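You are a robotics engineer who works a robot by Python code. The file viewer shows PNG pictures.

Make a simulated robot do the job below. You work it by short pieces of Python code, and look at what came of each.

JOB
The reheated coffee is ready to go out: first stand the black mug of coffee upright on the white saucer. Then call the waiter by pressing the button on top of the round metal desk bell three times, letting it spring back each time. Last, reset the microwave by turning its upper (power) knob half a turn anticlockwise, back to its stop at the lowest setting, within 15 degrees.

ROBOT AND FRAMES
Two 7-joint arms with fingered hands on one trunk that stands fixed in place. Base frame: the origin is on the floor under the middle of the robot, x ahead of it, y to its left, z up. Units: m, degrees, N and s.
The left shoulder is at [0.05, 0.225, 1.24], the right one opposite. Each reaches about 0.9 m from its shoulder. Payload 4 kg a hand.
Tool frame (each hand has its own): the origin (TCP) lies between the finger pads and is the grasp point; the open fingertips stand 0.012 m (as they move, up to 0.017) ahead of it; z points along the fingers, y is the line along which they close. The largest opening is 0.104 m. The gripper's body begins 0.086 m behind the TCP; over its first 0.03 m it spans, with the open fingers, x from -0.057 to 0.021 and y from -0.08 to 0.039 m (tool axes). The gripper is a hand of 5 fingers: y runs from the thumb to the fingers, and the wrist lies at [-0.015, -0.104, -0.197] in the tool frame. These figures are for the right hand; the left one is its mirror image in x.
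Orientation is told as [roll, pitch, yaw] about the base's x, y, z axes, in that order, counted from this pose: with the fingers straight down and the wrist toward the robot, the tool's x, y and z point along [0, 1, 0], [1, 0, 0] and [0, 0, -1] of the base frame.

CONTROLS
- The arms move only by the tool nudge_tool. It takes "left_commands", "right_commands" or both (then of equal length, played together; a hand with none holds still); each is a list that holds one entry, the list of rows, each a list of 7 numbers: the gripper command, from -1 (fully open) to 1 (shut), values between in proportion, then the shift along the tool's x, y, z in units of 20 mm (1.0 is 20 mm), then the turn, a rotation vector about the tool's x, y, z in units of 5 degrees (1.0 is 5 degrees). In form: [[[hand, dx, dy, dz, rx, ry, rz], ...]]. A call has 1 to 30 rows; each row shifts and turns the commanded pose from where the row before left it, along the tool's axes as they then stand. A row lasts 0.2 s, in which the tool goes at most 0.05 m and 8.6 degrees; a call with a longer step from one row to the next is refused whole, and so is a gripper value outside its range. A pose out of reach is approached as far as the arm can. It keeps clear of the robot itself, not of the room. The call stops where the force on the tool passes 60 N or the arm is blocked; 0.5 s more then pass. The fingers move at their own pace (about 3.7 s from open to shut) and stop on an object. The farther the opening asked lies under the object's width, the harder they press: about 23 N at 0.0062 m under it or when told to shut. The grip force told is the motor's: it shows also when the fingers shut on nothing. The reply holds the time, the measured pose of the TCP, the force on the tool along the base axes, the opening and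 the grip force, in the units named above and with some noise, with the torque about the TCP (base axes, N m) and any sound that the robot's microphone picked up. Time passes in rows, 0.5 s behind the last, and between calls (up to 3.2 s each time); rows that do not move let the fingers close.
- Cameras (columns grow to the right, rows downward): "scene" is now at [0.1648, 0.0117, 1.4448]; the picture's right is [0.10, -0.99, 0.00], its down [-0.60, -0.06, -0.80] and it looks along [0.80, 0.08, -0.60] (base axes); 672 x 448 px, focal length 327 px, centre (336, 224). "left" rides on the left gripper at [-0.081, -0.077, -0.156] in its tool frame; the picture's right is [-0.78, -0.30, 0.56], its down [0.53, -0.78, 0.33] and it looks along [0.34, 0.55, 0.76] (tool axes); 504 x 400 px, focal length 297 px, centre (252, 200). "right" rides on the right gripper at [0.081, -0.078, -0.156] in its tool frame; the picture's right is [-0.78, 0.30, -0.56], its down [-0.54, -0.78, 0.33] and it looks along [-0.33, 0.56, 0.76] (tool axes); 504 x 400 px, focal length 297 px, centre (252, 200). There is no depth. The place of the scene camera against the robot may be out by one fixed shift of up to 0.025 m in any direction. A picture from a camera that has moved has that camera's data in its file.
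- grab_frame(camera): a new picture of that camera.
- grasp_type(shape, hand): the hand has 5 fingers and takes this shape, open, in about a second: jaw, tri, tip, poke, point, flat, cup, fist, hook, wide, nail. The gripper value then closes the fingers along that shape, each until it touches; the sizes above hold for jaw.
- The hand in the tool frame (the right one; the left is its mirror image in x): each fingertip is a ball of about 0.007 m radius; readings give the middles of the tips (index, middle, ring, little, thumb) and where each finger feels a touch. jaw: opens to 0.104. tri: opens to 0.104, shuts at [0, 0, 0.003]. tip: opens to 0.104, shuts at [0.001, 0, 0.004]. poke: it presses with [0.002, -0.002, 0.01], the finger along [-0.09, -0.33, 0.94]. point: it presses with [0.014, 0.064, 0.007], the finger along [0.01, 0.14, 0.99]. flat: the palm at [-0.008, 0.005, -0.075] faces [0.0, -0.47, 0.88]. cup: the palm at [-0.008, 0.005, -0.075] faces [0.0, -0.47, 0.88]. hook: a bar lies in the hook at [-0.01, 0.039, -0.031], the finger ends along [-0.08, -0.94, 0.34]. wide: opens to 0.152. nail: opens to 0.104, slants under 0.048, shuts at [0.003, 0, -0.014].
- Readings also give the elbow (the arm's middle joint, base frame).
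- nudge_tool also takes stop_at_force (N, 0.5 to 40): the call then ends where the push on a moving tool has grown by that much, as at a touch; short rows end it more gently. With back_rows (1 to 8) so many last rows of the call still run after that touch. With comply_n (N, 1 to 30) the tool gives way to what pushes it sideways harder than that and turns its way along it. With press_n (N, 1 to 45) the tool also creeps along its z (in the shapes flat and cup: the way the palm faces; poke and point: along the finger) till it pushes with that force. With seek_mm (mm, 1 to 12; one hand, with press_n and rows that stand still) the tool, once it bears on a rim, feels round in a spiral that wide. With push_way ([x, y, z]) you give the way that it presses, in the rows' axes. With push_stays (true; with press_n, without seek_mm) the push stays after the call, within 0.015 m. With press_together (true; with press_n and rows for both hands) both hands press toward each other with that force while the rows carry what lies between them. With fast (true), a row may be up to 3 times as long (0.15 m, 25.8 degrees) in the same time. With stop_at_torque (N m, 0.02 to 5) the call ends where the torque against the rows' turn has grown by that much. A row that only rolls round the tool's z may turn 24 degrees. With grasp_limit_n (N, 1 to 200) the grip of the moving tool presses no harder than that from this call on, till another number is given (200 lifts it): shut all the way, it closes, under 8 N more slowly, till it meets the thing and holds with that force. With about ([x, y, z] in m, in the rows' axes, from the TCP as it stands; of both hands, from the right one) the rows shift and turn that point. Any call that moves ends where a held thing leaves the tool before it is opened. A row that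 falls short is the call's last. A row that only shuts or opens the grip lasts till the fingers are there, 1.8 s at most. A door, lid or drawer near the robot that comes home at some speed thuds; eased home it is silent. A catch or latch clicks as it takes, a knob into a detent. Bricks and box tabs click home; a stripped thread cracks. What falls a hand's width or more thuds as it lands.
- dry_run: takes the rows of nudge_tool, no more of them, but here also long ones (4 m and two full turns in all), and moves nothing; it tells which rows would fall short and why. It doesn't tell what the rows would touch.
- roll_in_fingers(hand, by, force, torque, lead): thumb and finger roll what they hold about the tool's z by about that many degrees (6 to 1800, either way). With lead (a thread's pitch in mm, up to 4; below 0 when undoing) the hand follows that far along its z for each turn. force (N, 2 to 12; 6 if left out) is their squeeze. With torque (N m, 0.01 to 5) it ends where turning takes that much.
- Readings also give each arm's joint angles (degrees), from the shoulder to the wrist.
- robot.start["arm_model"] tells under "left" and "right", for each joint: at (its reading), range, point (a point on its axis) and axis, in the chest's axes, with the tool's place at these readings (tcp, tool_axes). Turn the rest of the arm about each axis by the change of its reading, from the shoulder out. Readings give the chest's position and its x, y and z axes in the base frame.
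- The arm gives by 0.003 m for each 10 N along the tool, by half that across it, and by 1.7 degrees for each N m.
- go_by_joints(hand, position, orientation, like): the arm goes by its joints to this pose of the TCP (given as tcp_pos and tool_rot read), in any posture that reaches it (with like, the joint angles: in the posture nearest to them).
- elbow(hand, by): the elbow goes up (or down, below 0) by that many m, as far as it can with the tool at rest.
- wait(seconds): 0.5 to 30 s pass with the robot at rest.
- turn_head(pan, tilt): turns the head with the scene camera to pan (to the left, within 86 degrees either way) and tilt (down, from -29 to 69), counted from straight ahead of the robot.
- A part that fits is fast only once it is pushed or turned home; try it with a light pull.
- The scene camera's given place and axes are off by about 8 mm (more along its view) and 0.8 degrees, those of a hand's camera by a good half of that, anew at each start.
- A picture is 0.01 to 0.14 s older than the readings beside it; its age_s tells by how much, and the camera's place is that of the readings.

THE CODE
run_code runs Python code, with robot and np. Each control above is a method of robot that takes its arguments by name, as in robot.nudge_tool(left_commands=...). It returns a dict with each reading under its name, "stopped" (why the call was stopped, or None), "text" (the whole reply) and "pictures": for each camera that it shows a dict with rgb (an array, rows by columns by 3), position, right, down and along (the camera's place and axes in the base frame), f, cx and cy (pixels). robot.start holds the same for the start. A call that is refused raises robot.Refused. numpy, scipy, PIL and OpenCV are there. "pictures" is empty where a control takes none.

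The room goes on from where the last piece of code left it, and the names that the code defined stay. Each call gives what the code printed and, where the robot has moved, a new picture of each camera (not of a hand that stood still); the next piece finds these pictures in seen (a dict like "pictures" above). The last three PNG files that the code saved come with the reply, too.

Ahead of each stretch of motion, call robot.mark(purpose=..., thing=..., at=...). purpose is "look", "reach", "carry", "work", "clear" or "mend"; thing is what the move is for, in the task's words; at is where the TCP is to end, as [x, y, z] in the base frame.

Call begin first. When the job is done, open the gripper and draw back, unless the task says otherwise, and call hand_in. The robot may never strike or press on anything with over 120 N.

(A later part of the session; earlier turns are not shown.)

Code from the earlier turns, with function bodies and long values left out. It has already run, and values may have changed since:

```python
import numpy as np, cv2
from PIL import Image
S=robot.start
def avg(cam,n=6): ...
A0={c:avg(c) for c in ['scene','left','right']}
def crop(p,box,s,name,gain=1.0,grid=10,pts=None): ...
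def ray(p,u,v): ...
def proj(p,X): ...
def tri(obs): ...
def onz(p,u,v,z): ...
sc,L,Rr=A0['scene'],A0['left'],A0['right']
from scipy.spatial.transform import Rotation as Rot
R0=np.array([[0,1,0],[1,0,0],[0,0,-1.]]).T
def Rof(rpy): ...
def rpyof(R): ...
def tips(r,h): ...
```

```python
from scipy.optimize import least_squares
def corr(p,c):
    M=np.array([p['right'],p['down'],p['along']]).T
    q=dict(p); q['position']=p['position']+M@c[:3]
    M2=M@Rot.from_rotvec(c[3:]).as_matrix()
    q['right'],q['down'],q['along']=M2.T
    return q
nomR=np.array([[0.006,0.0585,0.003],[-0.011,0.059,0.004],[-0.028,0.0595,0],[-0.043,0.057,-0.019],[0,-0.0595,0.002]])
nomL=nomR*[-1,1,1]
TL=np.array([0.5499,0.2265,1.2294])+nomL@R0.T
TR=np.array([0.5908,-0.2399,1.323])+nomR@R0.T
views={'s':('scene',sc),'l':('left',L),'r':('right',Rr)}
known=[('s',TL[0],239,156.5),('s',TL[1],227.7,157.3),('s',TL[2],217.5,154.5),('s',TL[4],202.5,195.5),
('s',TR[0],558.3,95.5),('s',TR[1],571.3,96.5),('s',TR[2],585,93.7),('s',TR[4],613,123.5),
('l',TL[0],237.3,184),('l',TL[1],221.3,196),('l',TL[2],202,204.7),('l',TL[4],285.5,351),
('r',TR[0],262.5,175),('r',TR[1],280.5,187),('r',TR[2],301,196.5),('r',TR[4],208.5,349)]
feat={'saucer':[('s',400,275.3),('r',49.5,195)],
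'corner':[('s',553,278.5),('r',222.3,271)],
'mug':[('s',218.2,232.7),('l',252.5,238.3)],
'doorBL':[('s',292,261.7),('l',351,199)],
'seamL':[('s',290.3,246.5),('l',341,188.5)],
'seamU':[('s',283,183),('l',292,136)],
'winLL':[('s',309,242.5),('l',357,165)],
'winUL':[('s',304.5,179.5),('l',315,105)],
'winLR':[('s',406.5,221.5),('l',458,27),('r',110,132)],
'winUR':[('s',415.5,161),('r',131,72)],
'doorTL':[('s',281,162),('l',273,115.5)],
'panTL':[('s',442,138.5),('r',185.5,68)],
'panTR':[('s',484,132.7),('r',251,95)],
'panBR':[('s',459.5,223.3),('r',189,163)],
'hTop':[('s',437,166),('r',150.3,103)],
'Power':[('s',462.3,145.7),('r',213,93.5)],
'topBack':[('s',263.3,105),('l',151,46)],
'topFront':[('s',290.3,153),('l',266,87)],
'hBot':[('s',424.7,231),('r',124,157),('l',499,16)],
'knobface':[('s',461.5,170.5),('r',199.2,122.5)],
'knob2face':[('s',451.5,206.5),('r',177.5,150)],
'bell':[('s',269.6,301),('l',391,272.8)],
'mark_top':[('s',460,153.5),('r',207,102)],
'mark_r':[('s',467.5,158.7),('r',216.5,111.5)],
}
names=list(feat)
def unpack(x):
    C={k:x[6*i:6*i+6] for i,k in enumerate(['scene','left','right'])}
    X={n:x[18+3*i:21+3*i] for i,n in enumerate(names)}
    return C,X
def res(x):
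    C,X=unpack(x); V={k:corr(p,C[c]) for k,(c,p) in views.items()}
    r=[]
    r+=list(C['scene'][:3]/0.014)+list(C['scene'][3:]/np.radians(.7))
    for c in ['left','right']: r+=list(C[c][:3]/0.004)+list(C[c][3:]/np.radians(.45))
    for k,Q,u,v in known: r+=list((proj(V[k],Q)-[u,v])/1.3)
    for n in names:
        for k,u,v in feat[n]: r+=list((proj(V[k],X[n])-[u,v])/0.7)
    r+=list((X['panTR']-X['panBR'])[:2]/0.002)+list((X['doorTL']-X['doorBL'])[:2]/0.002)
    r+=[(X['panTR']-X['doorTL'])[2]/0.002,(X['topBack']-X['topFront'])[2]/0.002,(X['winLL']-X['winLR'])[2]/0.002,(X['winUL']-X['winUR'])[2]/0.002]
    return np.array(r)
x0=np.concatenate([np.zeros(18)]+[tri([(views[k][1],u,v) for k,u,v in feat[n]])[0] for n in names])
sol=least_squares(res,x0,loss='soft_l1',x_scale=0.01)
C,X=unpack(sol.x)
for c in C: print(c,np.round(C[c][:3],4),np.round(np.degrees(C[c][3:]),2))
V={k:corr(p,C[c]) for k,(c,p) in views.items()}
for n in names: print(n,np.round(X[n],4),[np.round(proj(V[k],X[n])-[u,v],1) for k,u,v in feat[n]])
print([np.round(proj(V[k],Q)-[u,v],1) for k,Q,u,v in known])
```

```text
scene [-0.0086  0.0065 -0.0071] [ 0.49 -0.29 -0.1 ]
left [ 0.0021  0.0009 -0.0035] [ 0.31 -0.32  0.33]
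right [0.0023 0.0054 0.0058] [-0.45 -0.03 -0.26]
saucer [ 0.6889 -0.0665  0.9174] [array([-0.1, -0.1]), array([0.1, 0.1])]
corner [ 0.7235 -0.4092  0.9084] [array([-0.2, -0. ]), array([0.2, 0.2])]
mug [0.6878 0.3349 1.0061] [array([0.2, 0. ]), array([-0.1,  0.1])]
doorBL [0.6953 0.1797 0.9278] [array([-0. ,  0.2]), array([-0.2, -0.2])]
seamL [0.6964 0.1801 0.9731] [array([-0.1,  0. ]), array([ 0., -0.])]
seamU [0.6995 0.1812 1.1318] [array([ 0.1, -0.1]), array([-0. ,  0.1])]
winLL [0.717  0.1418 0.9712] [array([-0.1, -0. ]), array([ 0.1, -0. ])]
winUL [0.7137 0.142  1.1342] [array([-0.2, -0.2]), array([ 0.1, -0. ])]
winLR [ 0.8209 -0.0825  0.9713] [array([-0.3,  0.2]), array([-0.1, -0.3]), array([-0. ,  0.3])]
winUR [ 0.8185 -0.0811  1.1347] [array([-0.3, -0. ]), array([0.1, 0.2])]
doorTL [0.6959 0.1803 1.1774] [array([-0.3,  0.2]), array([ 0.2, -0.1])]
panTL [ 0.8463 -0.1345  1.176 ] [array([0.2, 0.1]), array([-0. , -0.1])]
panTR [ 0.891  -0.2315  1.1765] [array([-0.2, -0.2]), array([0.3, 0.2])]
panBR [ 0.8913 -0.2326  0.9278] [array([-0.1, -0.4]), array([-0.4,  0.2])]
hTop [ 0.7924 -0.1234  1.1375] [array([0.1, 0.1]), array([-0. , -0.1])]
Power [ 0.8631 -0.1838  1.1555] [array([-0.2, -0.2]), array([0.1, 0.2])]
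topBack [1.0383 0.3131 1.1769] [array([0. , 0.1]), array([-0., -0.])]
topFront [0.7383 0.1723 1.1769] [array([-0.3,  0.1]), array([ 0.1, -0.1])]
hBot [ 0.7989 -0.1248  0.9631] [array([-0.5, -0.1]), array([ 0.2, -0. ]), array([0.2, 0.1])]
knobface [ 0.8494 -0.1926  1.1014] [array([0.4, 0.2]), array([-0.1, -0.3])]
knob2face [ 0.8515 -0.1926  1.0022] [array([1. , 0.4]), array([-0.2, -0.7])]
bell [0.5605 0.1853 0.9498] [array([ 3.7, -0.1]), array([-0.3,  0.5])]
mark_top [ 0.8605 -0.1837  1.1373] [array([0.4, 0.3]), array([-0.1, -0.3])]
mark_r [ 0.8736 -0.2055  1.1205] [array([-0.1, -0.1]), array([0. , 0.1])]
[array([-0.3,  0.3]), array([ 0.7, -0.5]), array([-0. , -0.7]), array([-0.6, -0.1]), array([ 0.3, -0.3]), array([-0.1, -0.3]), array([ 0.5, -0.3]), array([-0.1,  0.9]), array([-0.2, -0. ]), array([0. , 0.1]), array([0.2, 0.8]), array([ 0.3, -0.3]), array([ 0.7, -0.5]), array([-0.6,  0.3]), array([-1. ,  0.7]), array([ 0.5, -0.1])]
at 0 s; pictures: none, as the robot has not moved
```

```python
s_,l_,r_=V['s'],V['l'],V['r']
def fitc(P):
    P=np.array(P)[:,:2];A=np.c_[2*P,np.ones(len(P))];b=(P**2).sum(1);c=np.linalg.lstsq(A,b,rcond=None)[0]
    r=np.sqrt(c[2]+c[0]**2+c[1]**2);return np.round(c[:2],4),round(r,4),np.round(np.linalg.norm(P-c[:2],axis=1)-r,4)
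def px(box,s,pts): return [(box[0]+x/s-.5,box[1]+y/s-.5) for x,y in pts]
rimL=px((215,195),5,[(90,235),(105,170),(150,118),(205,100),(260,122),(287,195),(272,265),(225,322),(170,338),(112,305)])
print('rim L',fitc([onz(l_,u,v,1.006) for u,v in rimL]))
rimS=px((180,200),7,[(137,250),(170,196),(240,160),(310,153),(375,170),(402,212),(370,268),(300,303),(230,311),(165,297)])
print('rim S',fitc([onz(s_,u,v,1.006) for u,v in rimS]))
saR=px((0,40),4,[(0,512),(80,457),(180,440),(300,468),(385,545),(409,620),(380,705),(300,770),(190,792),(80,768),(0,708)])
saS=px((355,110),5,[(60,800),(100,726),(210,692),(320,722),(385,780),(401,840),(360,908),(255,937),(150,912),(85,860)])
saL=px((400,0),6,[(620,353),(500,397),(380,476),(305,575),(282,680),(310,780),(400,862),(500,900),(620,916)])
for z in [0.92,0.925,0.93,0.935]:
    print(z,[fitc([onz(p,u,v,z) for u,v in q])[:2] for p,q in [(r_,saR),(s_,saS),(l_,saL)]])
def circ(c,r,z,n=36): return [np.array([c[0]+r*np.cos(a),c[1]+r*np.sin(a),z]) for a in np.linspace(0,2*np.pi,n,endpoint=False)]
print('well',fitc([onz(r_,u,v,0.917) for u,v in px((0,40),4,[(106,620),(200,548),(295,620),(203,695)])]))
beL=px((215,195),5,[(1030,305),(1080,365),(1096,435),(1075,510),(1015,562),(940,580),(860,560),(810,520)])
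beS=px((180,200),7,[(520,830),(545,885),(600,925),(660,936),(730,917),(795,860),(822,790)])
for z in [0.91,0.915,0.92]:
    print('bell',z,[fitc([onz(p,u,v,z) for u,v in q])[:2] for p,q in [(s_,beS),(l_,beL)]])
print('handle',tri([(s_,213,256),(l_,275,270)]),tri([(s_,215,249),(l_,268,259)]),tri([(s_,216,268),(l_,283,278)]))
print('handle shadow',tri([(s_,223,285.5),(l_,301,279.5)]))
print('jug rim',tri([(s_,184,202),(l_,183,224)]),'jug handle',tri([(s_,214.5,206),(l_,209,200)]))
mug=[0.6878,0.3349]
pts=circ(mug,0.0375,1.006)+circ(mug,0.0375,0.91)+circ([0.564,0.186],0.045,0.912)
crop(s_,(160,185,320,345),6,'a.png',1.5,pts=pts)
crop(l_,(165,180,445,325),4,'b.png',1.5,pts=pts)
```

```text
rim L (array([0.6901, 0.3361]), np.float64(0.0388), array([-0.0004,  0.0003,  0.0002,  0.    ,  0.0002, -0.0005, -0.0003,
        0.0006,  0.0005, -0.0006]))
rim S (array([0.6899, 0.3362]), np.float64(0.0405), array([-0.0008,  0.0002,  0.0013, -0.0002, -0.0009, -0.0006,  0.0007,
        0.0008, -0.0003, -0.0003]))
0.92 [(array([ 0.6938, -0.0647]), np.float64(0.0763)), (array([ 0.7015, -0.0679]), np.float64(0.0767)), (array([ 0.6969, -0.0713]), np.float64(0.0774))]
0.925 [(array([ 0.6922, -0.0656]), np.float64(0.0756)), (array([ 0.6963, -0.067 ]), np.float64(0.0759)), (array([ 0.6945, -0.069 ]), np.float64(0.0765))]
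0.93 [(array([ 0.6906, -0.0666]), np.float64(0.0749)), (array([ 0.6911, -0.0662]), np.float64(0.0752)), (array([ 0.6921, -0.0667]), np.float64(0.0757))]
0.935 [(array([ 0.6889, -0.0675]), np.float64(0.0742)), (array([ 0.6858, -0.0654]), np.float64(0.0745)), (array([ 0.6896, -0.0645]), np.float64(0.0749))]
well (array([ 0.6906, -0.0669]), np.float64(0.0323), array([ 0., -0.,  0., -0.]))
bell 0.91 [(array([0.5592, 0.1848]), np.float64(0.0421)), (array([0.5592, 0.1835]), np.float64(0.0438))]
bell 0.915 [(array([0.5554, 0.1833]), np.float64(0.0418)), (array([0.5582, 0.1831]), np.float64(0.0434))]
bell 0.92 [(array([0.5516, 0.1817]), np.float64(0.0414)), (array([0.5573, 0.1826]), np.float64(0.0429))]
handle (array([0.6282, 0.3242, 0.9924]), [0.0007, 0.0007]) (array([0.6492, 0.3286, 0.9929]), [0.0007, 0.0007]) (array([0.622 , 0.3253, 0.9646]), [0.0027, 0.0027])
handle shadow (array([0.6237, 0.3205, 0.9103]), [0.001, 0.001])
jug rim (array([0.801 , 0.4702, 1.0047]), [0.0003, 0.0003]) jug handle (array([0.841 , 0.4172, 0.9707]), [0.0011, 0.0011])
at 0 s; pictures: a.png, b.png
```

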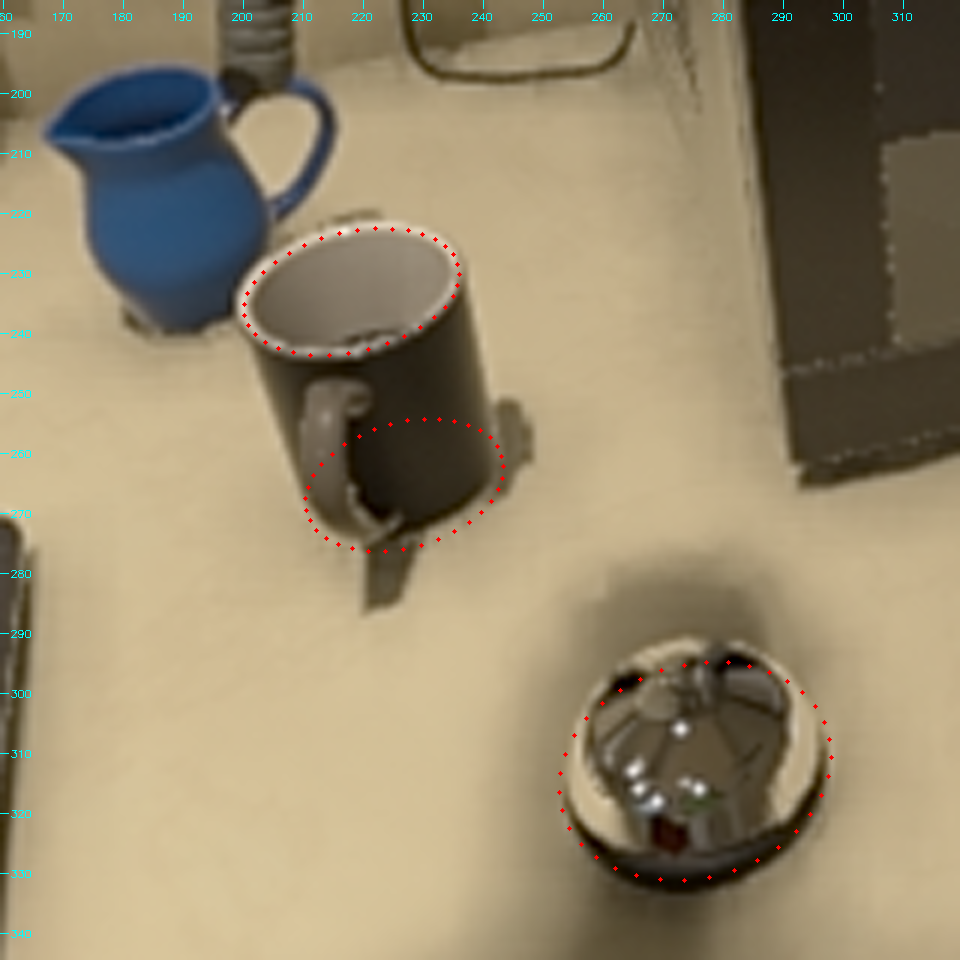

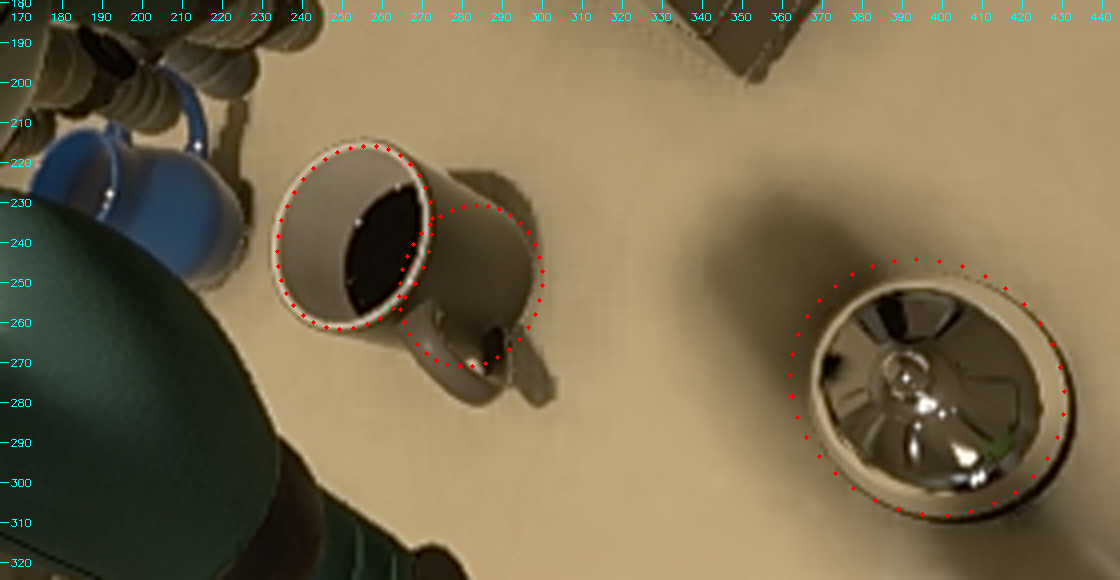

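```python
from scipy.interpolate import CubicSpline
from scipy.spatial.transform import Slerp
last=dict(S)
def pose(h,r=None):
    r=r or last
    return np.array(r[h+'_tcp_pos'],float),Rof(r[h+'_tool_rot'])
def torows(p,R,poses,g):
    rows=[]
    gs=g if hasattr(g,'__len__') else [g]*len(poses)
    for (q,Q),gg in zip(poses,gs):
        d=R.T@(q-p)/0.02; w=np.degrees(Rot.from_matrix(R.T@Q).as_rotvec())/5
        rows.append([float(gg)]+[float(a) for a in d]+[float(a) for a in w]); p,R=q,Q
    return rows
def ease(n):
    t=np.arange(1,n+1)/n; return (1-np.cos(np.pi*t))/2
def path(pts,Ra,Rb,n,rend=1.0):
    pts=np.array(pts,float); s=np.r_[0,np.cumsum(np.linalg.norm(np.diff(pts,axis=0),axis=1))]; s/=s[-1]
    cs=CubicSpline(s,pts,bc_type='natural'); sl=Slerp([0,1],Rot.from_matrix([Ra,Rb]))
    return [(cs(u),sl(min(1,u/rend)).as_matrix()) for u in ease(n)]
def bez(pts,Ra,Rb,n,rend=1.0):
    from math import comb
    pts=np.array(pts,float);m=len(pts)-1;t=np.linspace(0,1,400)
    B=sum(comb(m,i)*(t**i*(1-t)**(m-i))[:,None]*pts[i] for i in range(m+1))
    s=np.r_[0,np.cumsum(np.linalg.norm(np.diff(B,axis=0),axis=1))]; s/=s[-1]
    sl=Slerp([0,1],Rot.from_matrix([Ra,Rb]))
    return [(np.array([np.interp(u,s,B[:,k]) for k in range(3)]),sl(min(1,u/rend)).as_matrix()) for u in ease(n)]
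def go(h,rows,**kw):
    r=robot.nudge_tool(**{h+'_commands':[rows]},**kw); last.update(r); print(r['text']); return r
def dry(h,rows):
    r=robot.dry_run(**{h+'_commands':[rows]}); print(r['text']); return r
Rg=Rof([0,0,-45]); mug=np.array([0.690,0.336,0]); sau=np.array([0.691,-0.0666,0])
off=-0.005*Rg[:,0]
p,R=pose('left')
Z=np.array([0,0,1.])
wp=[(mug+off+1.05*Z,Rg),(mug+off+0.981*Z,Rg),(mug+off+1.06*Z,Rg),(np.array([0.57,0.19,1.08]),Rg),(sau+off+1.04*Z,Rg),(sau+off+0.985*Z,Rg),(sau+off+1.07*Z,Rg),(np.array([0.559,0.184,1.0]),Rof([0,0,-30]))]
r=dry('left',torows(p,R,wp,-1)); print(r.keys())
print('blender',onz(s_,85,255,0.91),'scale',onz(s_,163,272,0.93),onz(s_,158,352,0.93))
```

```text
every row is in reach
left fingertips at the last pose, as now bent (base frame): [[0.606, 0.15, 0.997], [0.615, 0.164, 0.996], [0.625, 0.178, 1.0], [0.63, 0.192, 1.019], [0.508, 0.213, 0.998]]
dict_keys(['stopped', 'text', 'every row is in reach', 'left fingertips at the last pose, as now bent (base frame)', 'pictures'])
blender [0.68548148 0.6936336  0.91      ] scale [0.6313188  0.45585717 0.93      ] [0.44521164 0.36112263 0.93      ]
at 0 s; pictures: scene
```

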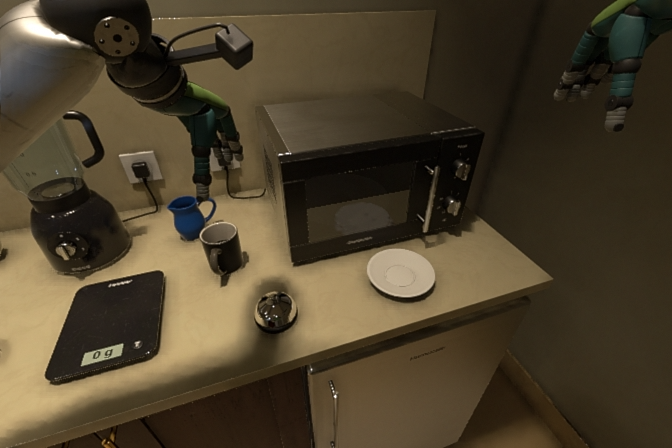

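```python
tg=mug+off+1.04*Z
robot.mark(purpose='reach',thing='black mug of coffee',at=list(mug+off+0.981*Z))
p,R=pose('left')
ps=bez([p,np.array([0.62,0.31,1.20]),tg+0.08*Z,tg],R,Rg,13,rend=0.85)
r=go('left',torows(p,R,ps,-1))
```

```text
time: 3.0
left_tcp_pos: [0.6859, 0.3309, 1.0408]
left_tool_rot: [0.0, 0.1, -44.8]
left_wrist_force: [-0.5, 0.4, 0.3]
left_wrist_torque: [0.03, 0.02, -0.02]
left_opening: 0.1037
left_gripper_force: 0.1
left_shape: jaw
left_fingertips: [[-0.0054, 0.0577, 0.0026], [0.0111, 0.0585, 0.0038], [0.0282, 0.06, 0.0008], [0.0425, 0.0568, -0.0198], [-0.0002, -0.0595, 0.0025]]
left_joint angles: [70.8, 43.7, -51.9, 61.7, 86.4, -73.4, -35.0]
left_elbow: [0.3036, 0.4586, 1.1657]
right_tcp_pos: [0.5906, -0.2397, 1.3226]
right_tool_rot: [0.1, 0.0, -0.1]
right_wrist_force: [0.5, -0.5, -0.3]
right_wrist_torque: [0.01, -0.02, 0.02]
right_opening: 0.1038
right_gripper_force: 0.0
right_shape: jaw
right_fingertips: [[0.0063, 0.0578, 0.0033], [-0.0109, 0.0588, 0.004], [-0.0283, 0.0588, -0.0001], [-0.0428, 0.057, -0.0188], [0.0, -0.0591, 0.002]]
right_joint angles: [105.3, 42.5, -63.6, 87.3, -106.6, 100.2, -140.3]
right_elbow: [0.3069, -0.4452, 1.3212]
left joints allow a turn about the tool's z of: [40.0, -160.0]
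chest position: [0.0009, -0.0006, 1.2402]
chest axes: [[1.0, 0.0, 0.0], [0.0, 1.0, 0.0], [0.0, 0.0, 1.0]]
head pan, tilt: [5.8, 36.8]
at 3 s; pictures: scene, left
```

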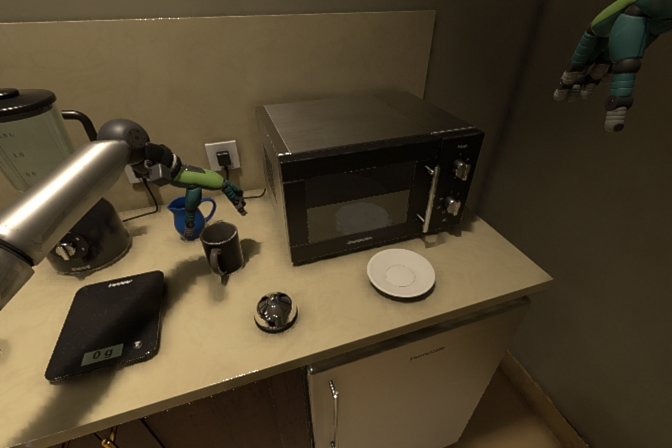

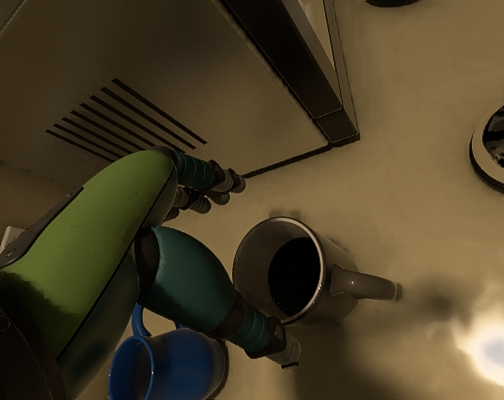

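```python
L1=avg('left');l1=corr(L1,C['left'])
pts=circ(mug,0.039,1.006)+circ(mug,0.035,0.91)+list(tips(last,'left'))+[X['doorBL'],X['seamL']]+circ([0.559,0.184],0.043,0.91)
crop(l1,(200,100,504,380),4,'a.png',1.8,pts=pts)
```

```text
at 3 s; pictures: a.png
```

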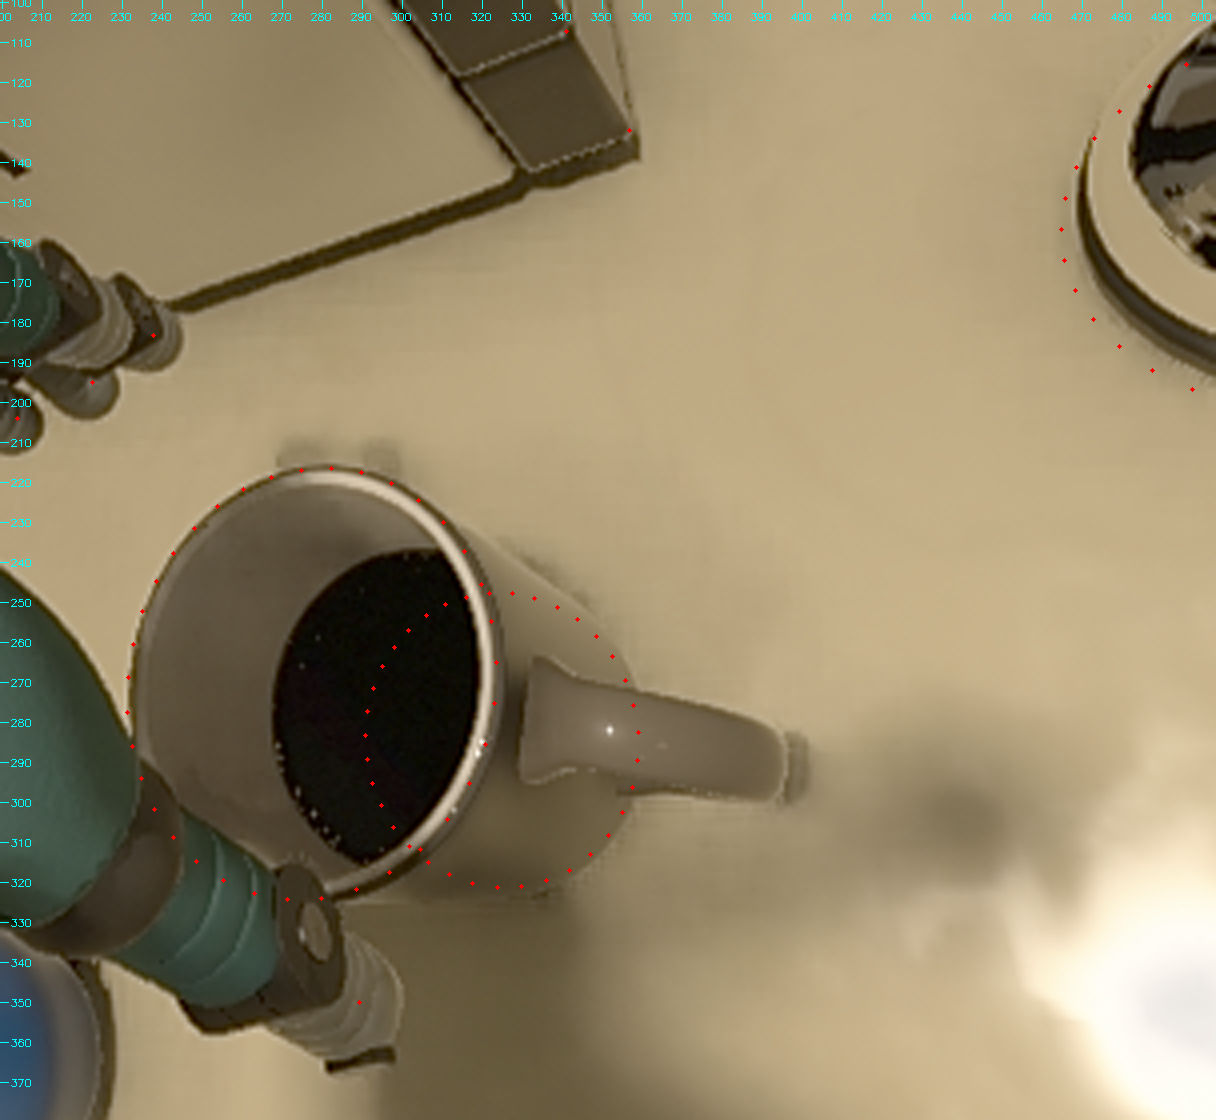

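```python
mug=np.array([0.6895,0.336,0])
tg=mug+off+0.981*Z
p,R=pose('left')
r=go('left',torows(p,R,bez([p,tg],R,Rg,6),-1),stop_at_force=6)
if r['stopped'] is None:
    r=go('left',[[1,0,0,0,0,0,0]]*2,grasp_limit_n=22)
```

```text
time: 5.9
left_tcp_pos: [0.6863, 0.3338, 0.9792]
left_tool_rot: [-0.2, 0.1, -45.3]
left_wrist_force: [0.6, -0.1, -0.8]
left_wrist_torque: [0.0, 0.01, 0.0]
left_opening: 0.1037
left_gripper_force: 0.2
left_shape: jaw
left_fingertips: [[-0.0054, 0.0577, 0.0026], [0.0111, 0.0585, 0.0038], [0.0282, 0.06, 0.0008], [0.0425, 0.0568, -0.0198], [-0.0002, -0.0595, 0.0025]]
left_joint angles: [65.0, 43.1, -51.3, 60.1, 86.2, -68.6, -39.0]
left_elbow: [0.2953, 0.4497, 1.1408]
right_tcp_pos: [0.5906, -0.2397, 1.3226]
right_tool_rot: [0.1, 0.0, -0.2]
right_wrist_force: [-0.8, -0.7, 0.2]
right_wrist_torque: [0.01, -0.02, 0.02]
right_opening: 0.1038
right_gripper_force: 0.2
right_shape: jaw
right_fingertips: [[0.0063, 0.0578, 0.0033], [-0.0109, 0.0588, 0.004], [-0.0283, 0.0588, -0.0001], [-0.0428, 0.057, -0.0188], [0.0, -0.0591, 0.002]]
right_joint angles: [105.3, 42.5, -63.6, 87.3, -106.6, 100.2, -140.3]
right_elbow: [0.3069, -0.4452, 1.3212]
left joints allow a turn about the tool's z of: [40.0, -160.0]
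chest position: [0.0009, -0.0006, 1.2402]
chest axes: [[1.0, 0.0, 0.0], [0.0, 1.0, 0.0], [0.0, 0.0, 1.0]]
head pan, tilt: [5.8, 36.8]
time: 7.8
left_tcp_pos: [0.6861, 0.3338, 0.9789]
left_tool_rot: [-0.2, 0.1, -45.4]
left_wrist_force: [-0.1, 0.8, -0.3]
left_mean force: [-0.25, 0.38, 0.22]
left_wrist_torque: [-0.02, 0.0, -0.05]
left_opening: 0.0698
left_gripper_force: 22.8
left_shape: jaw
left_fingertips: [[-0.0066, 0.0436, 0.0039], [0.0103, 0.0446, 0.0038], [0.0278, 0.0389, -0.0006], [0.0418, 0.0398, -0.0128], [0.0002, -0.0418, 0.0032]]
left_touch: [[-0.0041, 0.0385, 0.0042], [0.0104, 0.0404, 0.0034], [0.0244, 0.035, -0.0002], -, [0.0011, -0.0369, 0.0028]]
left_joint angles: [64.9, 43.1, -51.3, 60.2, 86.2, -68.5, -39.0]
left_elbow: [0.2946, 0.4547, 1.1374]
right_tcp_pos: [0.5906, -0.2396, 1.3226]
right_tool_rot: [0.1, 0.0, -0.2]
right_wrist_force: [-0.2, -0.3, 0.3]
right_mean force: [-0.19, -0.2, 0.17]
right_wrist_torque: [-0.01, 0.0, 0.01]
right_opening: 0.1038
right_gripper_force: 0.1
right_shape: jaw
right_fingertips: [[0.0063, 0.0578, 0.0033], [-0.0109, 0.0588, 0.004], [-0.0283, 0.0588, -0.0001], [-0.0428, 0.057, -0.0188], [0.0, -0.0591, 0.002]]
right_joint angles: [105.3, 42.5, -63.6, 87.3, -106.6, 100.2, -140.3]
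right_elbow: [0.3069, -0.4452, 1.3212]
left joints allow a turn about the tool's z of: [40.0, -160.0]
chest position: [0.0009, -0.0005, 1.2402]
chest axes: [[1.0, 0.0, 0.0], [0.0, 1.0, 0.0], [0.0, 0.0, 1.0]]
head pan, tilt: [5.8, 36.8]
at 8 s; pictures: scene, left
```

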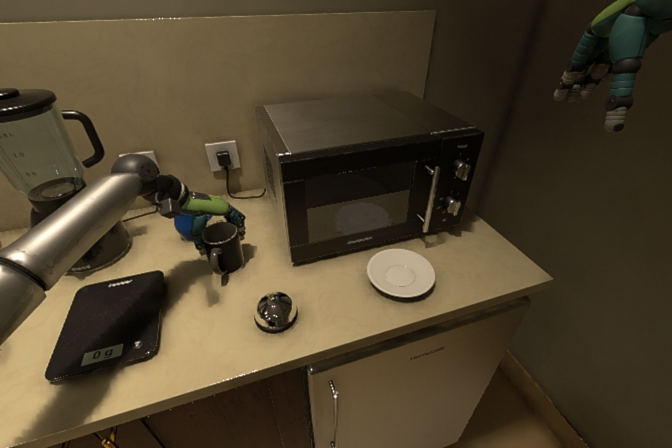

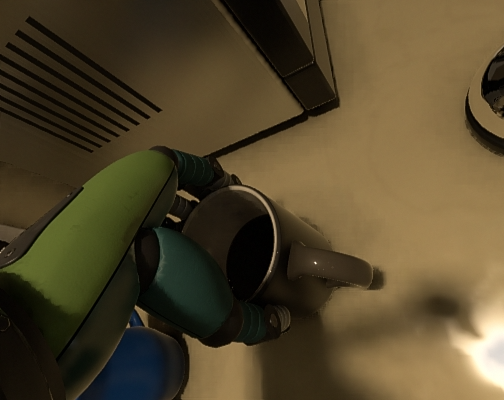

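```python
L2=avg('left');pg,Rg2=pose('left')
robot.mark(purpose='carry',thing='black mug of coffee to the white saucer',at=list(sau+off+0.986*Z))
tg=pg+np.array([-0.015,-0.005,0.06])
r=go('left',torows(pg,Rg2,bez([pg,pg+0.035*Z,tg],Rg2,Rg2,7),1))
cmdL=(tg,Rg2)
L3=avg('left')
crop(L2,(160,150,400,360),3,'c1.png',1.8,grid=20);crop(L3,(160,150,400,360),3,'c2.png',1.8,grid=20)
```

```text
time: 9.6
left_tcp_pos: [0.6716, 0.3289, 1.0394]
left_tool_rot: [-0.1, 0.1, -45.4]
left_wrist_force: [0.2, -0.2, -4.4]
left_wrist_torque: [0.01, 0.02, -0.01]
left_opening: 0.0697
left_gripper_force: 22.2
left_shape: jaw
left_fingertips: [[-0.0055, 0.0428, 0.004], [0.0103, 0.0446, 0.0038], [0.0278, 0.0389, -0.0006], [0.0418, 0.0398, -0.0128], [-0.0015, -0.0423, 0.0033]]
left_touch: [[-0.0048, 0.0391, 0.0038], [0.0092, 0.0393, 0.0037], [0.0237, 0.0349, -0.0002], -, [0.0016, -0.0366, 0.0031]]
left_joint angles: [69.2, 46.4, -51.8, 67.1, 87.0, -73.0, -32.7]
left_elbow: [0.292, 0.4665, 1.1628]
right_tcp_pos: [0.591, -0.2396, 1.3224]
right_tool_rot: [0.1, 0.0, -0.1]
right_wrist_force: [-0.9, -0.4, 0.2]
right_wrist_torque: [0.0, 0.02, 0.0]
right_opening: 0.1038
right_gripper_force: 0.1
right_shape: jaw
right_fingertips: [[0.0063, 0.0578, 0.0033], [-0.0109, 0.0588, 0.004], [-0.0283, 0.0588, -0.0001], [-0.0428, 0.057, -0.0188], [0.0, -0.0591, 0.002]]
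right_joint angles: [105.3, 42.5, -63.6, 87.3, -106.6, 100.2, -140.3]
right_elbow: [0.3069, -0.4452, 1.3212]
left joints allow a turn about the tool's z of: [50.0, -170.0]
chest position: [0.0012, -0.0005, 1.2402]
chest axes: [[1.0, 0.0, -0.0003], [0.0, 1.0, -0.0001], [0.0003, 0.0001, 1.0]]
head pan, tilt: [5.8, 36.8]
at 10 s; pictures: scene, left, c1.png, c2.png
```

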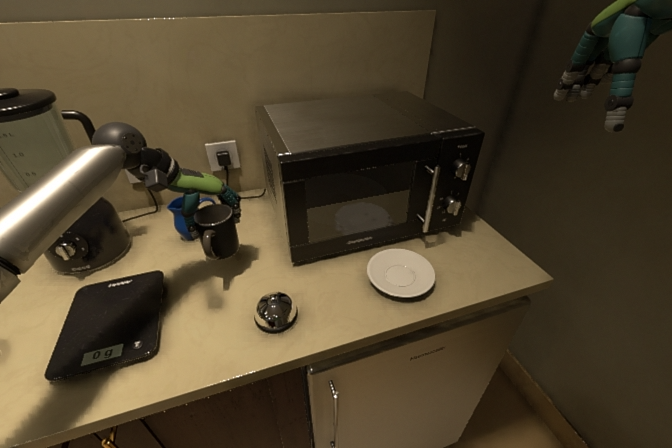

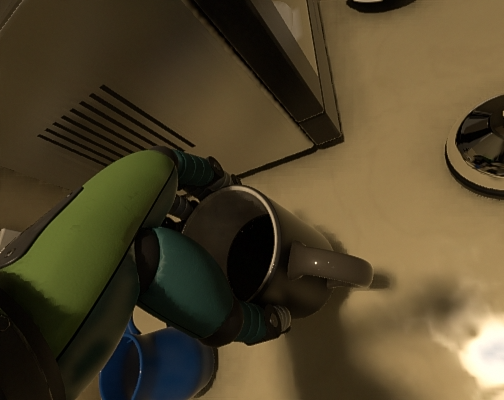

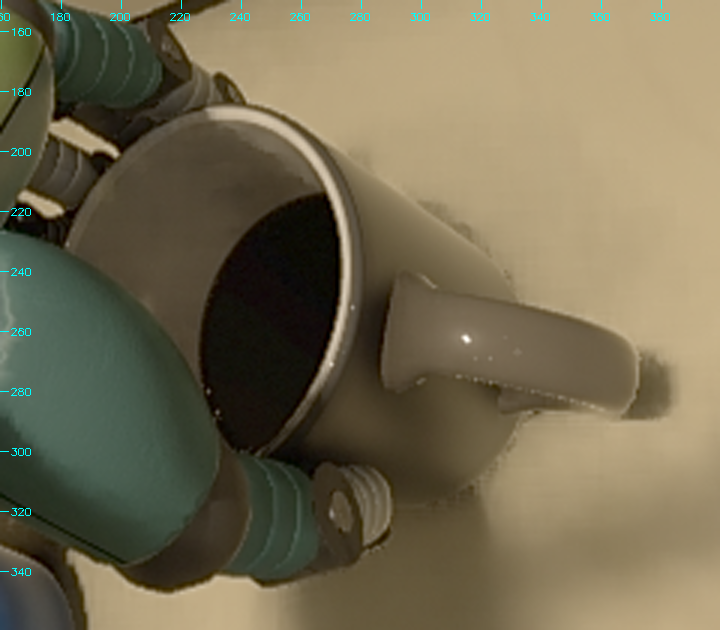

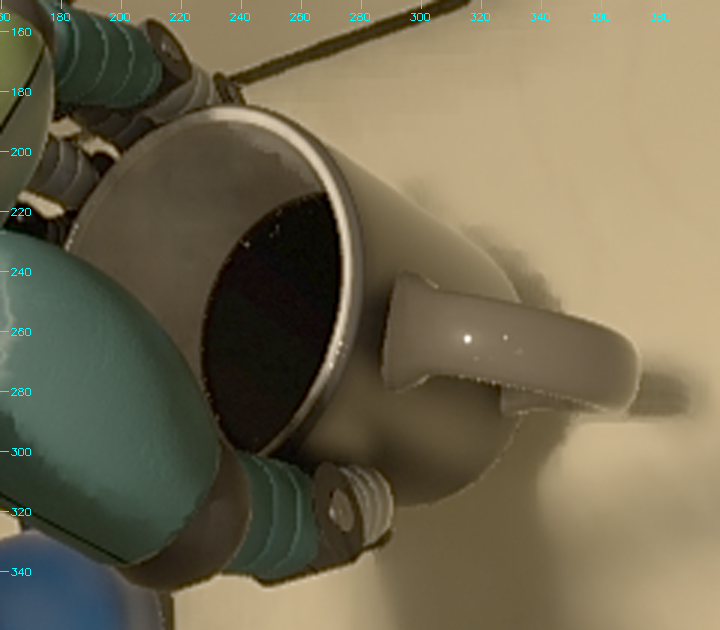

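```python
l2=corr(L2,C['left'])
rim2=px((160,150),3,[(66,243),(105,170),(160,122),(230,102),(300,124),(345,180),(361,260),(348,345),(310,415),(280,448)])
c2=fitc([onz(l2,u,v,1.006) for u,v in rim2]);print(c2)
mo=np.r_[c2[0]-pg[:2],0];print('mug offset',mo)
tv=X['doorTL']-X['panTR'];tv[2]=0;Wd=np.linalg.norm(tv);tv/=Wd;nv=np.array([tv[1],-tv[0],0]);print(nv,np.degrees(np.arctan2(nv[1],nv[0])))
def dmw(q):
    d=q-X['panTR'];a=d@nv;b=d@tv
    box=np.linalg.norm([max(-a,0,a-0.37),max(-b,0,b-Wd),max(q[2]-1.178,0)])
    hd=np.linalg.norm([q[0]-0.795,q[1]+0.124,max(0,q[2]-1.14,0.96-q[2])])-0.008
    return min(box,hd)
hc=np.array([[x,y,z] for x in np.linspace(-0.024,0.058,6) for y in np.linspace(-0.068,0.066,8) for z in (-0.1,0)])
p,R=cmdL
tg=sau-mo+1.025*Z
ps=bez([p,[0.56,0.30,1.10],[0.49,0.17,1.10],[0.58,0.0,1.08],tg+[-0.01,0,0.04],tg],R,R,26)
for q,Q in ps: print(np.round(q,3),round(min(dmw(q+Q@h) for h in hc),3),round(np.linalg.norm(q[:2]-[0.559,0.184]),3),round(q[2]-0.069,3))
```

```text
(array([0.69  , 0.3337]), np.float64(0.039), array([-0.0003,  0.0005,  0.0002, -0.0003, -0.0003,  0.0001,  0.0002,
        0.0004, -0.0001, -0.0003]))
mug offset [ 3.9e-03 -1.0e-04  0.0e+00]
[0.90366284 0.42824463 0.        ] 25.356211696388165
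[0.67  0.328 1.04 ] 0.075 0.182 0.971
[0.665 0.327 1.042] 0.076 0.178 0.973
[0.657 0.324 1.046] 0.077 0.171 0.977
[0.646 0.32  1.052] 0.077 0.162 0.983
[0.633 0.313 1.058] 0.077 0.149 0.989
[0.618 0.303 1.065] 0.076 0.133 0.996
[0.603 0.289 1.071] 0.077 0.114 1.002
[0.588 0.271 1.077] 0.074 0.092 1.008
[0.575 0.249 1.082] 0.067 0.066 1.013
[0.565 0.222 1.085] 0.056 0.039 1.016
[0.56  0.193 1.087] 0.049 0.009 1.018
[0.559 0.163 1.087] 0.055 0.021 1.018
[0.562 0.132 1.086] 0.065 0.052 1.017
[0.569 0.102 1.084] 0.072 0.082 1.015
[0.579 0.073 1.082] 0.075 0.112 1.013
[0.59  0.047 1.078] 0.076 0.141 1.009
[0.604 0.022 1.074] 0.074 0.168 1.005
[0.618 0.    1.069] 0.07 0.193 1.0
[ 0.633 -0.019  1.064] 0.065 0.216 0.995
[ 0.646 -0.034  1.059] 0.06 0.235 0.99
[ 0.659 -0.047  1.052] 0.053 0.252 0.983
[ 0.67  -0.057  1.046] 0.048 0.265 0.977
[ 0.679 -0.063  1.039] 0.042 0.274 0.97
[ 0.684 -0.066  1.032] 0.039 0.279 0.963
[ 0.687 -0.066  1.027] 0.037 0.281 0.958
[ 0.687 -0.067  1.025] 0.037 0.281 0.956
at 10 s; pictures: none, as the robot has not moved
```

```python
r=go('left',torows(p,R,ps,1));cmdL=ps[-1]
L4=avg('left');l4=corr(L4,C['left']);S4=avg('scene');s4=corr(S4,C['scene'])
pn,Rn=pose('left');m=pn+mo
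pts=circ(sau,0.0752,0.93,72)+circ(sau,0.0323,0.917)+circ(m,0.039,pn[2]+0.027)+circ(m,0.035,pn[2]-0.069)
crop(l4,(170,160,430,380),4,'a.png',1.6,grid=20,pts=pts)
crop(s4,(340,180,470,310),7,'b.png',1.6,pts=pts)
```

```text
time: 15.1
left_tcp_pos: [0.6899, -0.0661, 1.0254]
left_tool_rot: [-0.2, 0.1, -45.4]
left_wrist_force: [0.2, 0.3, -4.4]
left_wrist_torque: [0.02, 0.0, -0.02]
left_opening: 0.0705
left_gripper_force: 22.2
left_shape: jaw
left_fingertips: [[-0.006, 0.0443, 0.0038], [0.0103, 0.0446, 0.0038], [0.0267, 0.0388, 0.0006], [0.0418, 0.0398, -0.0128], [0.0002, -0.0422, 0.0031]]
left_touch: [[-0.0052, 0.0386, 0.0042], [0.0087, 0.0398, 0.0037], [0.0241, 0.0353, -0.0003], -, [0.0009, -0.0371, 0.003]]
left_joint angles: [75.6, 5.7, -64.3, 58.5, 63.7, -65.3, 1.6]
left_elbow: [0.3908, 0.2425, 1.1595]
right_tcp_pos: [0.5909, -0.2397, 1.3224]
right_tool_rot: [0.1, 0.0, -0.1]
right_wrist_force: [-0.3, -0.2, 0.0]
right_wrist_torque: [0.01, 0.0, 0.01]
right_opening: 0.1038
right_gripper_force: 0.3
right_shape: jaw
right_fingertips: [[0.0063, 0.0578, 0.0033], [-0.0109, 0.0588, 0.004], [-0.0283, 0.0588, -0.0001], [-0.0428, 0.057, -0.0188], [0.0, -0.0591, 0.002]]
right_joint angles: [105.3, 42.5, -63.6, 87.3, -106.6, 100.2, -140.3]
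right_elbow: [0.3069, -0.4452, 1.3212]
left joints allow a turn about the tool's z of: [40.0, -90.0]
chest position: [0.0012, -0.0006, 1.2402]
chest axes: [[1.0, 0.0, -0.0002], [0.0, 1.0, 0.0], [0.0002, 0.0, 1.0]]
head pan, tilt: [5.8, 36.8]
at 15 s; pictures: scene, left, a.png, b.png
```

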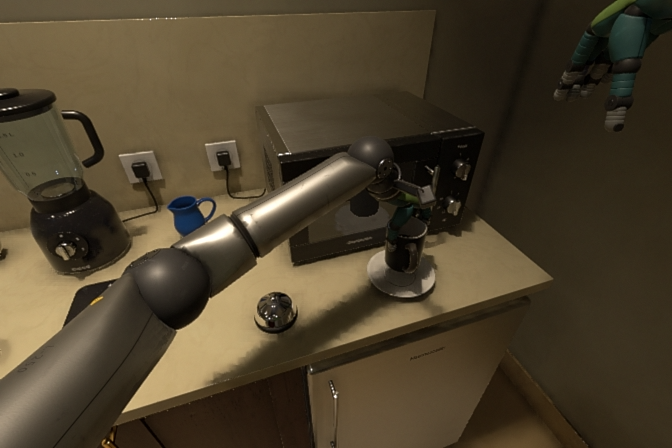

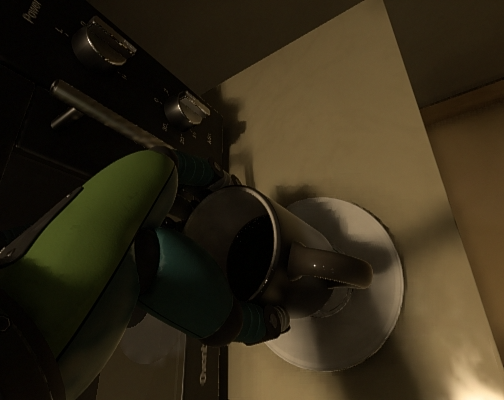

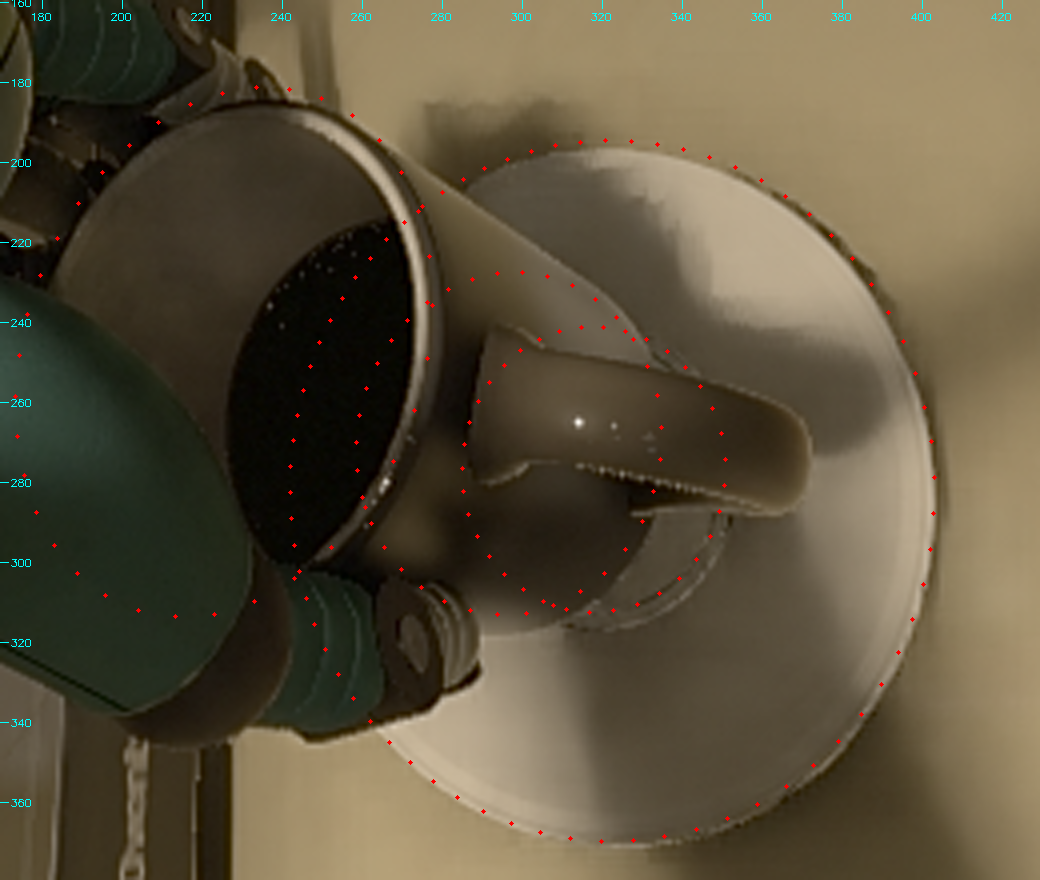

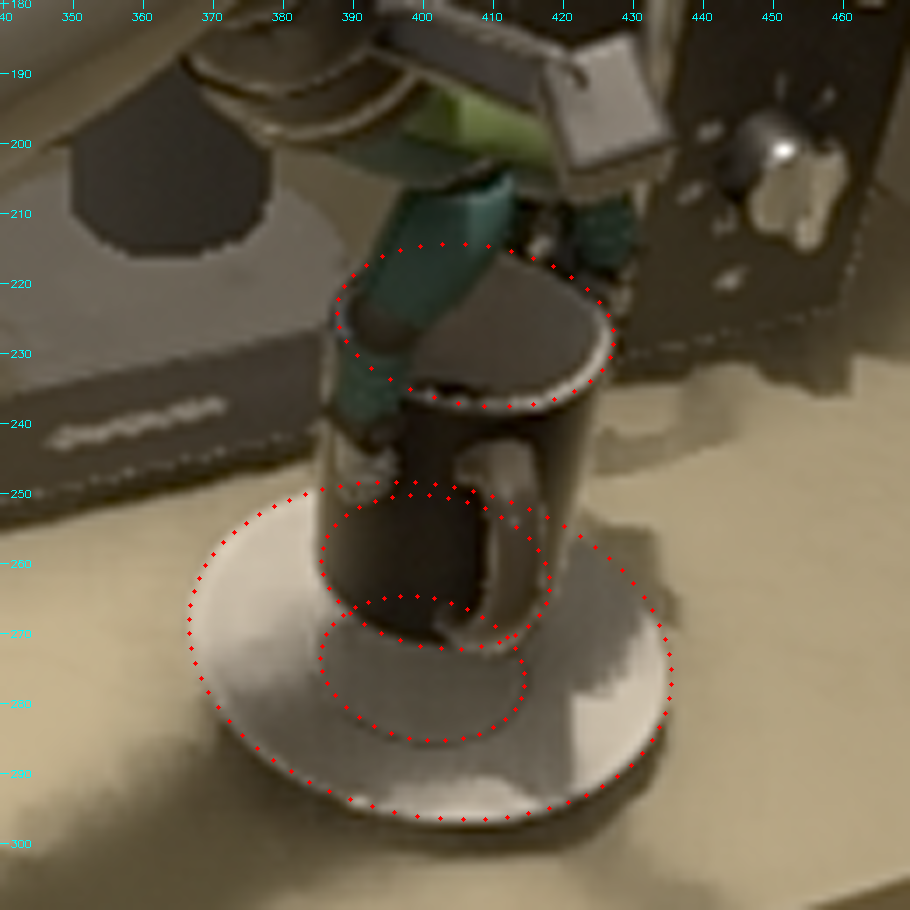

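```python
rim4=px((170,160),4,[(50,290),(110,185),(190,122),(275,99),(360,128),(420,205),(444,310),(428,420),(385,505),(335,560)])
sa4=px((170,160),4,[(470,187),(540,156),(620,147),(720,168),(820,237),(900,350),(936,490),(915,640),(840,765),(730,835),(630,847),(500,822),(380,737)])
cm=fitc([onz(l4,u,v,pn[2]+0.027) for u,v in rim4]);cs_=fitc([onz(l4,u,v,0.93) for u,v in sa4]);print(cm,cs_)
dxy=np.r_[cs_[0]-cm[0],0];print(dxy)
assert np.linalg.norm(dxy)<0.006
p,R=cmdL
ps=[(p+dxy*a-Z*d,R) for a,d in [(0.3,.005),(0.6,.010),(0.9,.015),(1,.020),(1,.025),(1,.029),(1,.032)]+[(1,.032+.002*i) for i in range(1,9)]]
r=go('left',torows(p,R,ps,1),stop_at_force=3.5)
```

```text
(array([ 0.691 , -0.0654]), np.float64(0.0382), array([ 0.    ,  0.0002, -0.0002,  0.0001, -0.0002, -0.0002,  0.0002,
        0.0004,  0.    , -0.0004])) (array([ 0.6896, -0.065 ]), np.float64(0.0748), array([-0.0003,  0.0006,  0.0006,  0.0003, -0.0009, -0.001 , -0.0003,
        0.0004,  0.0011,  0.0008, -0.0006, -0.0008,  0.    ]))
[-0.0014  0.0004  0.    ]
time: 18.3
left_tcp_pos: [0.6871, -0.0653, 0.9872]
left_tool_rot: [-0.1, 0.0, -45.4]
left_wrist_force: [-0.4, 0.4, -3.2]
left_wrist_torque: [0.03, -0.05, 0.02]
left_opening: 0.0711
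left_gripper_force: 21.5
left_shape: jaw
left_fingertips: [[-0.0057, 0.0431, 0.0041], [0.0103, 0.0457, 0.0039], [0.0267, 0.0388, 0.0006], [0.0418, 0.0398, -0.0128], [-0.0009, -0.0415, 0.0027]]
left_touch: [[-0.0052, 0.0398, 0.0038], [0.0094, 0.0402, 0.0038], [0.0234, 0.0345, 0.0002], -, [0.0006, -0.0368, 0.0034]]
left_joint angles: [72.6, 6.3, -66.3, 58.6, 62.8, -61.5, 1.6]
left_elbow: [0.3881, 0.2471, 1.1455]
right_tcp_pos: [0.5908, -0.2397, 1.3225]
right_tool_rot: [0.1, 0.0, -0.2]
right_wrist_force: [-0.9, -0.3, 0.6]
right_wrist_torque: [0.0, -0.01, 0.01]
right_opening: 0.1038
right_gripper_force: 0.1
right_shape: jaw
right_fingertips: [[0.0063, 0.0578, 0.0033], [-0.0109, 0.0588, 0.004], [-0.0283, 0.0588, -0.0001], [-0.0428, 0.057, -0.0188], [0.0, -0.0591, 0.002]]
right_joint angles: [105.3, 42.5, -63.6, 87.3, -106.6, 100.2, -140.3]
right_elbow: [0.3069, -0.4452, 1.3212]
left joints allow a turn about the tool's z of: [40.0, -90.0]
chest position: [0.001, -0.0006, 1.2402]
chest axes: [[1.0, 0.0, -0.0001], [0.0, 1.0, 0.0], [0.0001, 0.0, 1.0]]
head pan, tilt: [5.8, 36.8]
stopped in row 13 (left hand): the force on the tool changed by as much as was asked; the commanded pose now lies on the row's line, as far along as the tool got
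at 18 s; pictures: scene, left
```

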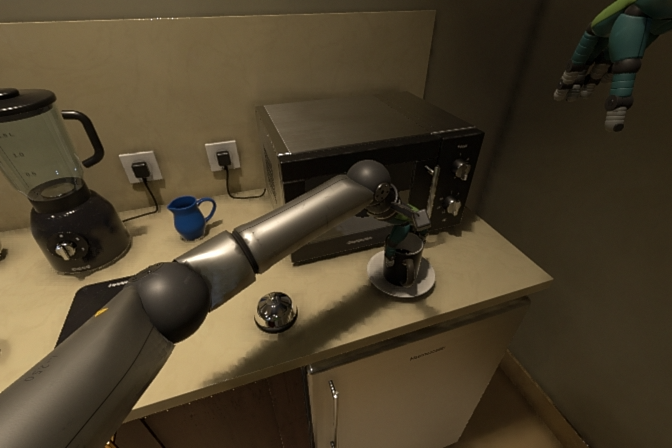

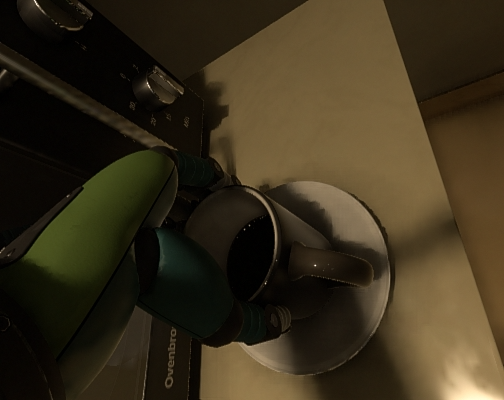

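```python
L5=avg('left');l5=corr(L5,C['left'])
p,R=pose('left')
robot.mark(purpose='clear',thing='black mug of coffee on the saucer',at=list(p+0.06*Z))
r=robot.nudge_tool(left_commands=[[[1,0,0,0.05,0,0,0],[-1,0,0,0,0,0,0]]]);last.update(r)
print(r['left_tcp_pos'],r['left_opening'],r['left_wrist_force'],r['stopped'],r.get('left_touch'))
assert r['left_opening']>0.098
p,R=pose('left')
bell=np.array([0.559,0.182,0])
Rb=Rof([0,-19,-40])
print('finger dir',Rb@[0.09,-0.33,0.94])
pk=np.array([-0.002,-0.002,0.01])
tg=bell+1.02*Z-Rb@pk
robot.mark(purpose='reach',thing='button of the desk bell',at=list(tg))
ps=bez([p,p+0.08*Z,p+0.13*Z,[0.60,-0.03,1.11],[0.55,0.15,1.08],tg],R,R,18)
sl=Slerp([0,1],Rot.from_matrix([R,Rb]))
ps=[(q,sl(np.clip((u-0.22)/0.78,0,1)).as_matrix()) for (q,_),u in zip(ps,ease(18))]
for q,Q in ps: print(np.round(q,3),round(min(dmw(q+Q@h) for h in hc),3),round(np.linalg.norm((q-p)[:2]),3))
rows=torows(p,R,ps,-1)
ok=all(np.linalg.norm((q-p)[:2])<0.005 for q,Q in ps if q[2]<1.032 and q[1]<0.05);print(ok)
if ok:
    r=go('left',rows);cmdL=ps[-1]
```

```text
[0.686, -0.0668, 0.9844] 0.0948 [-0.8, -0.6, 0.3] None None
Traceback (most recent call last):
  File "code16", line 7, in <module>
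    assert r['left_opening']>0.098
           ^^^^^^^^^^^^^^^^^^^^^^^
AssertionError
at 21 s; pictures: scene, left
```

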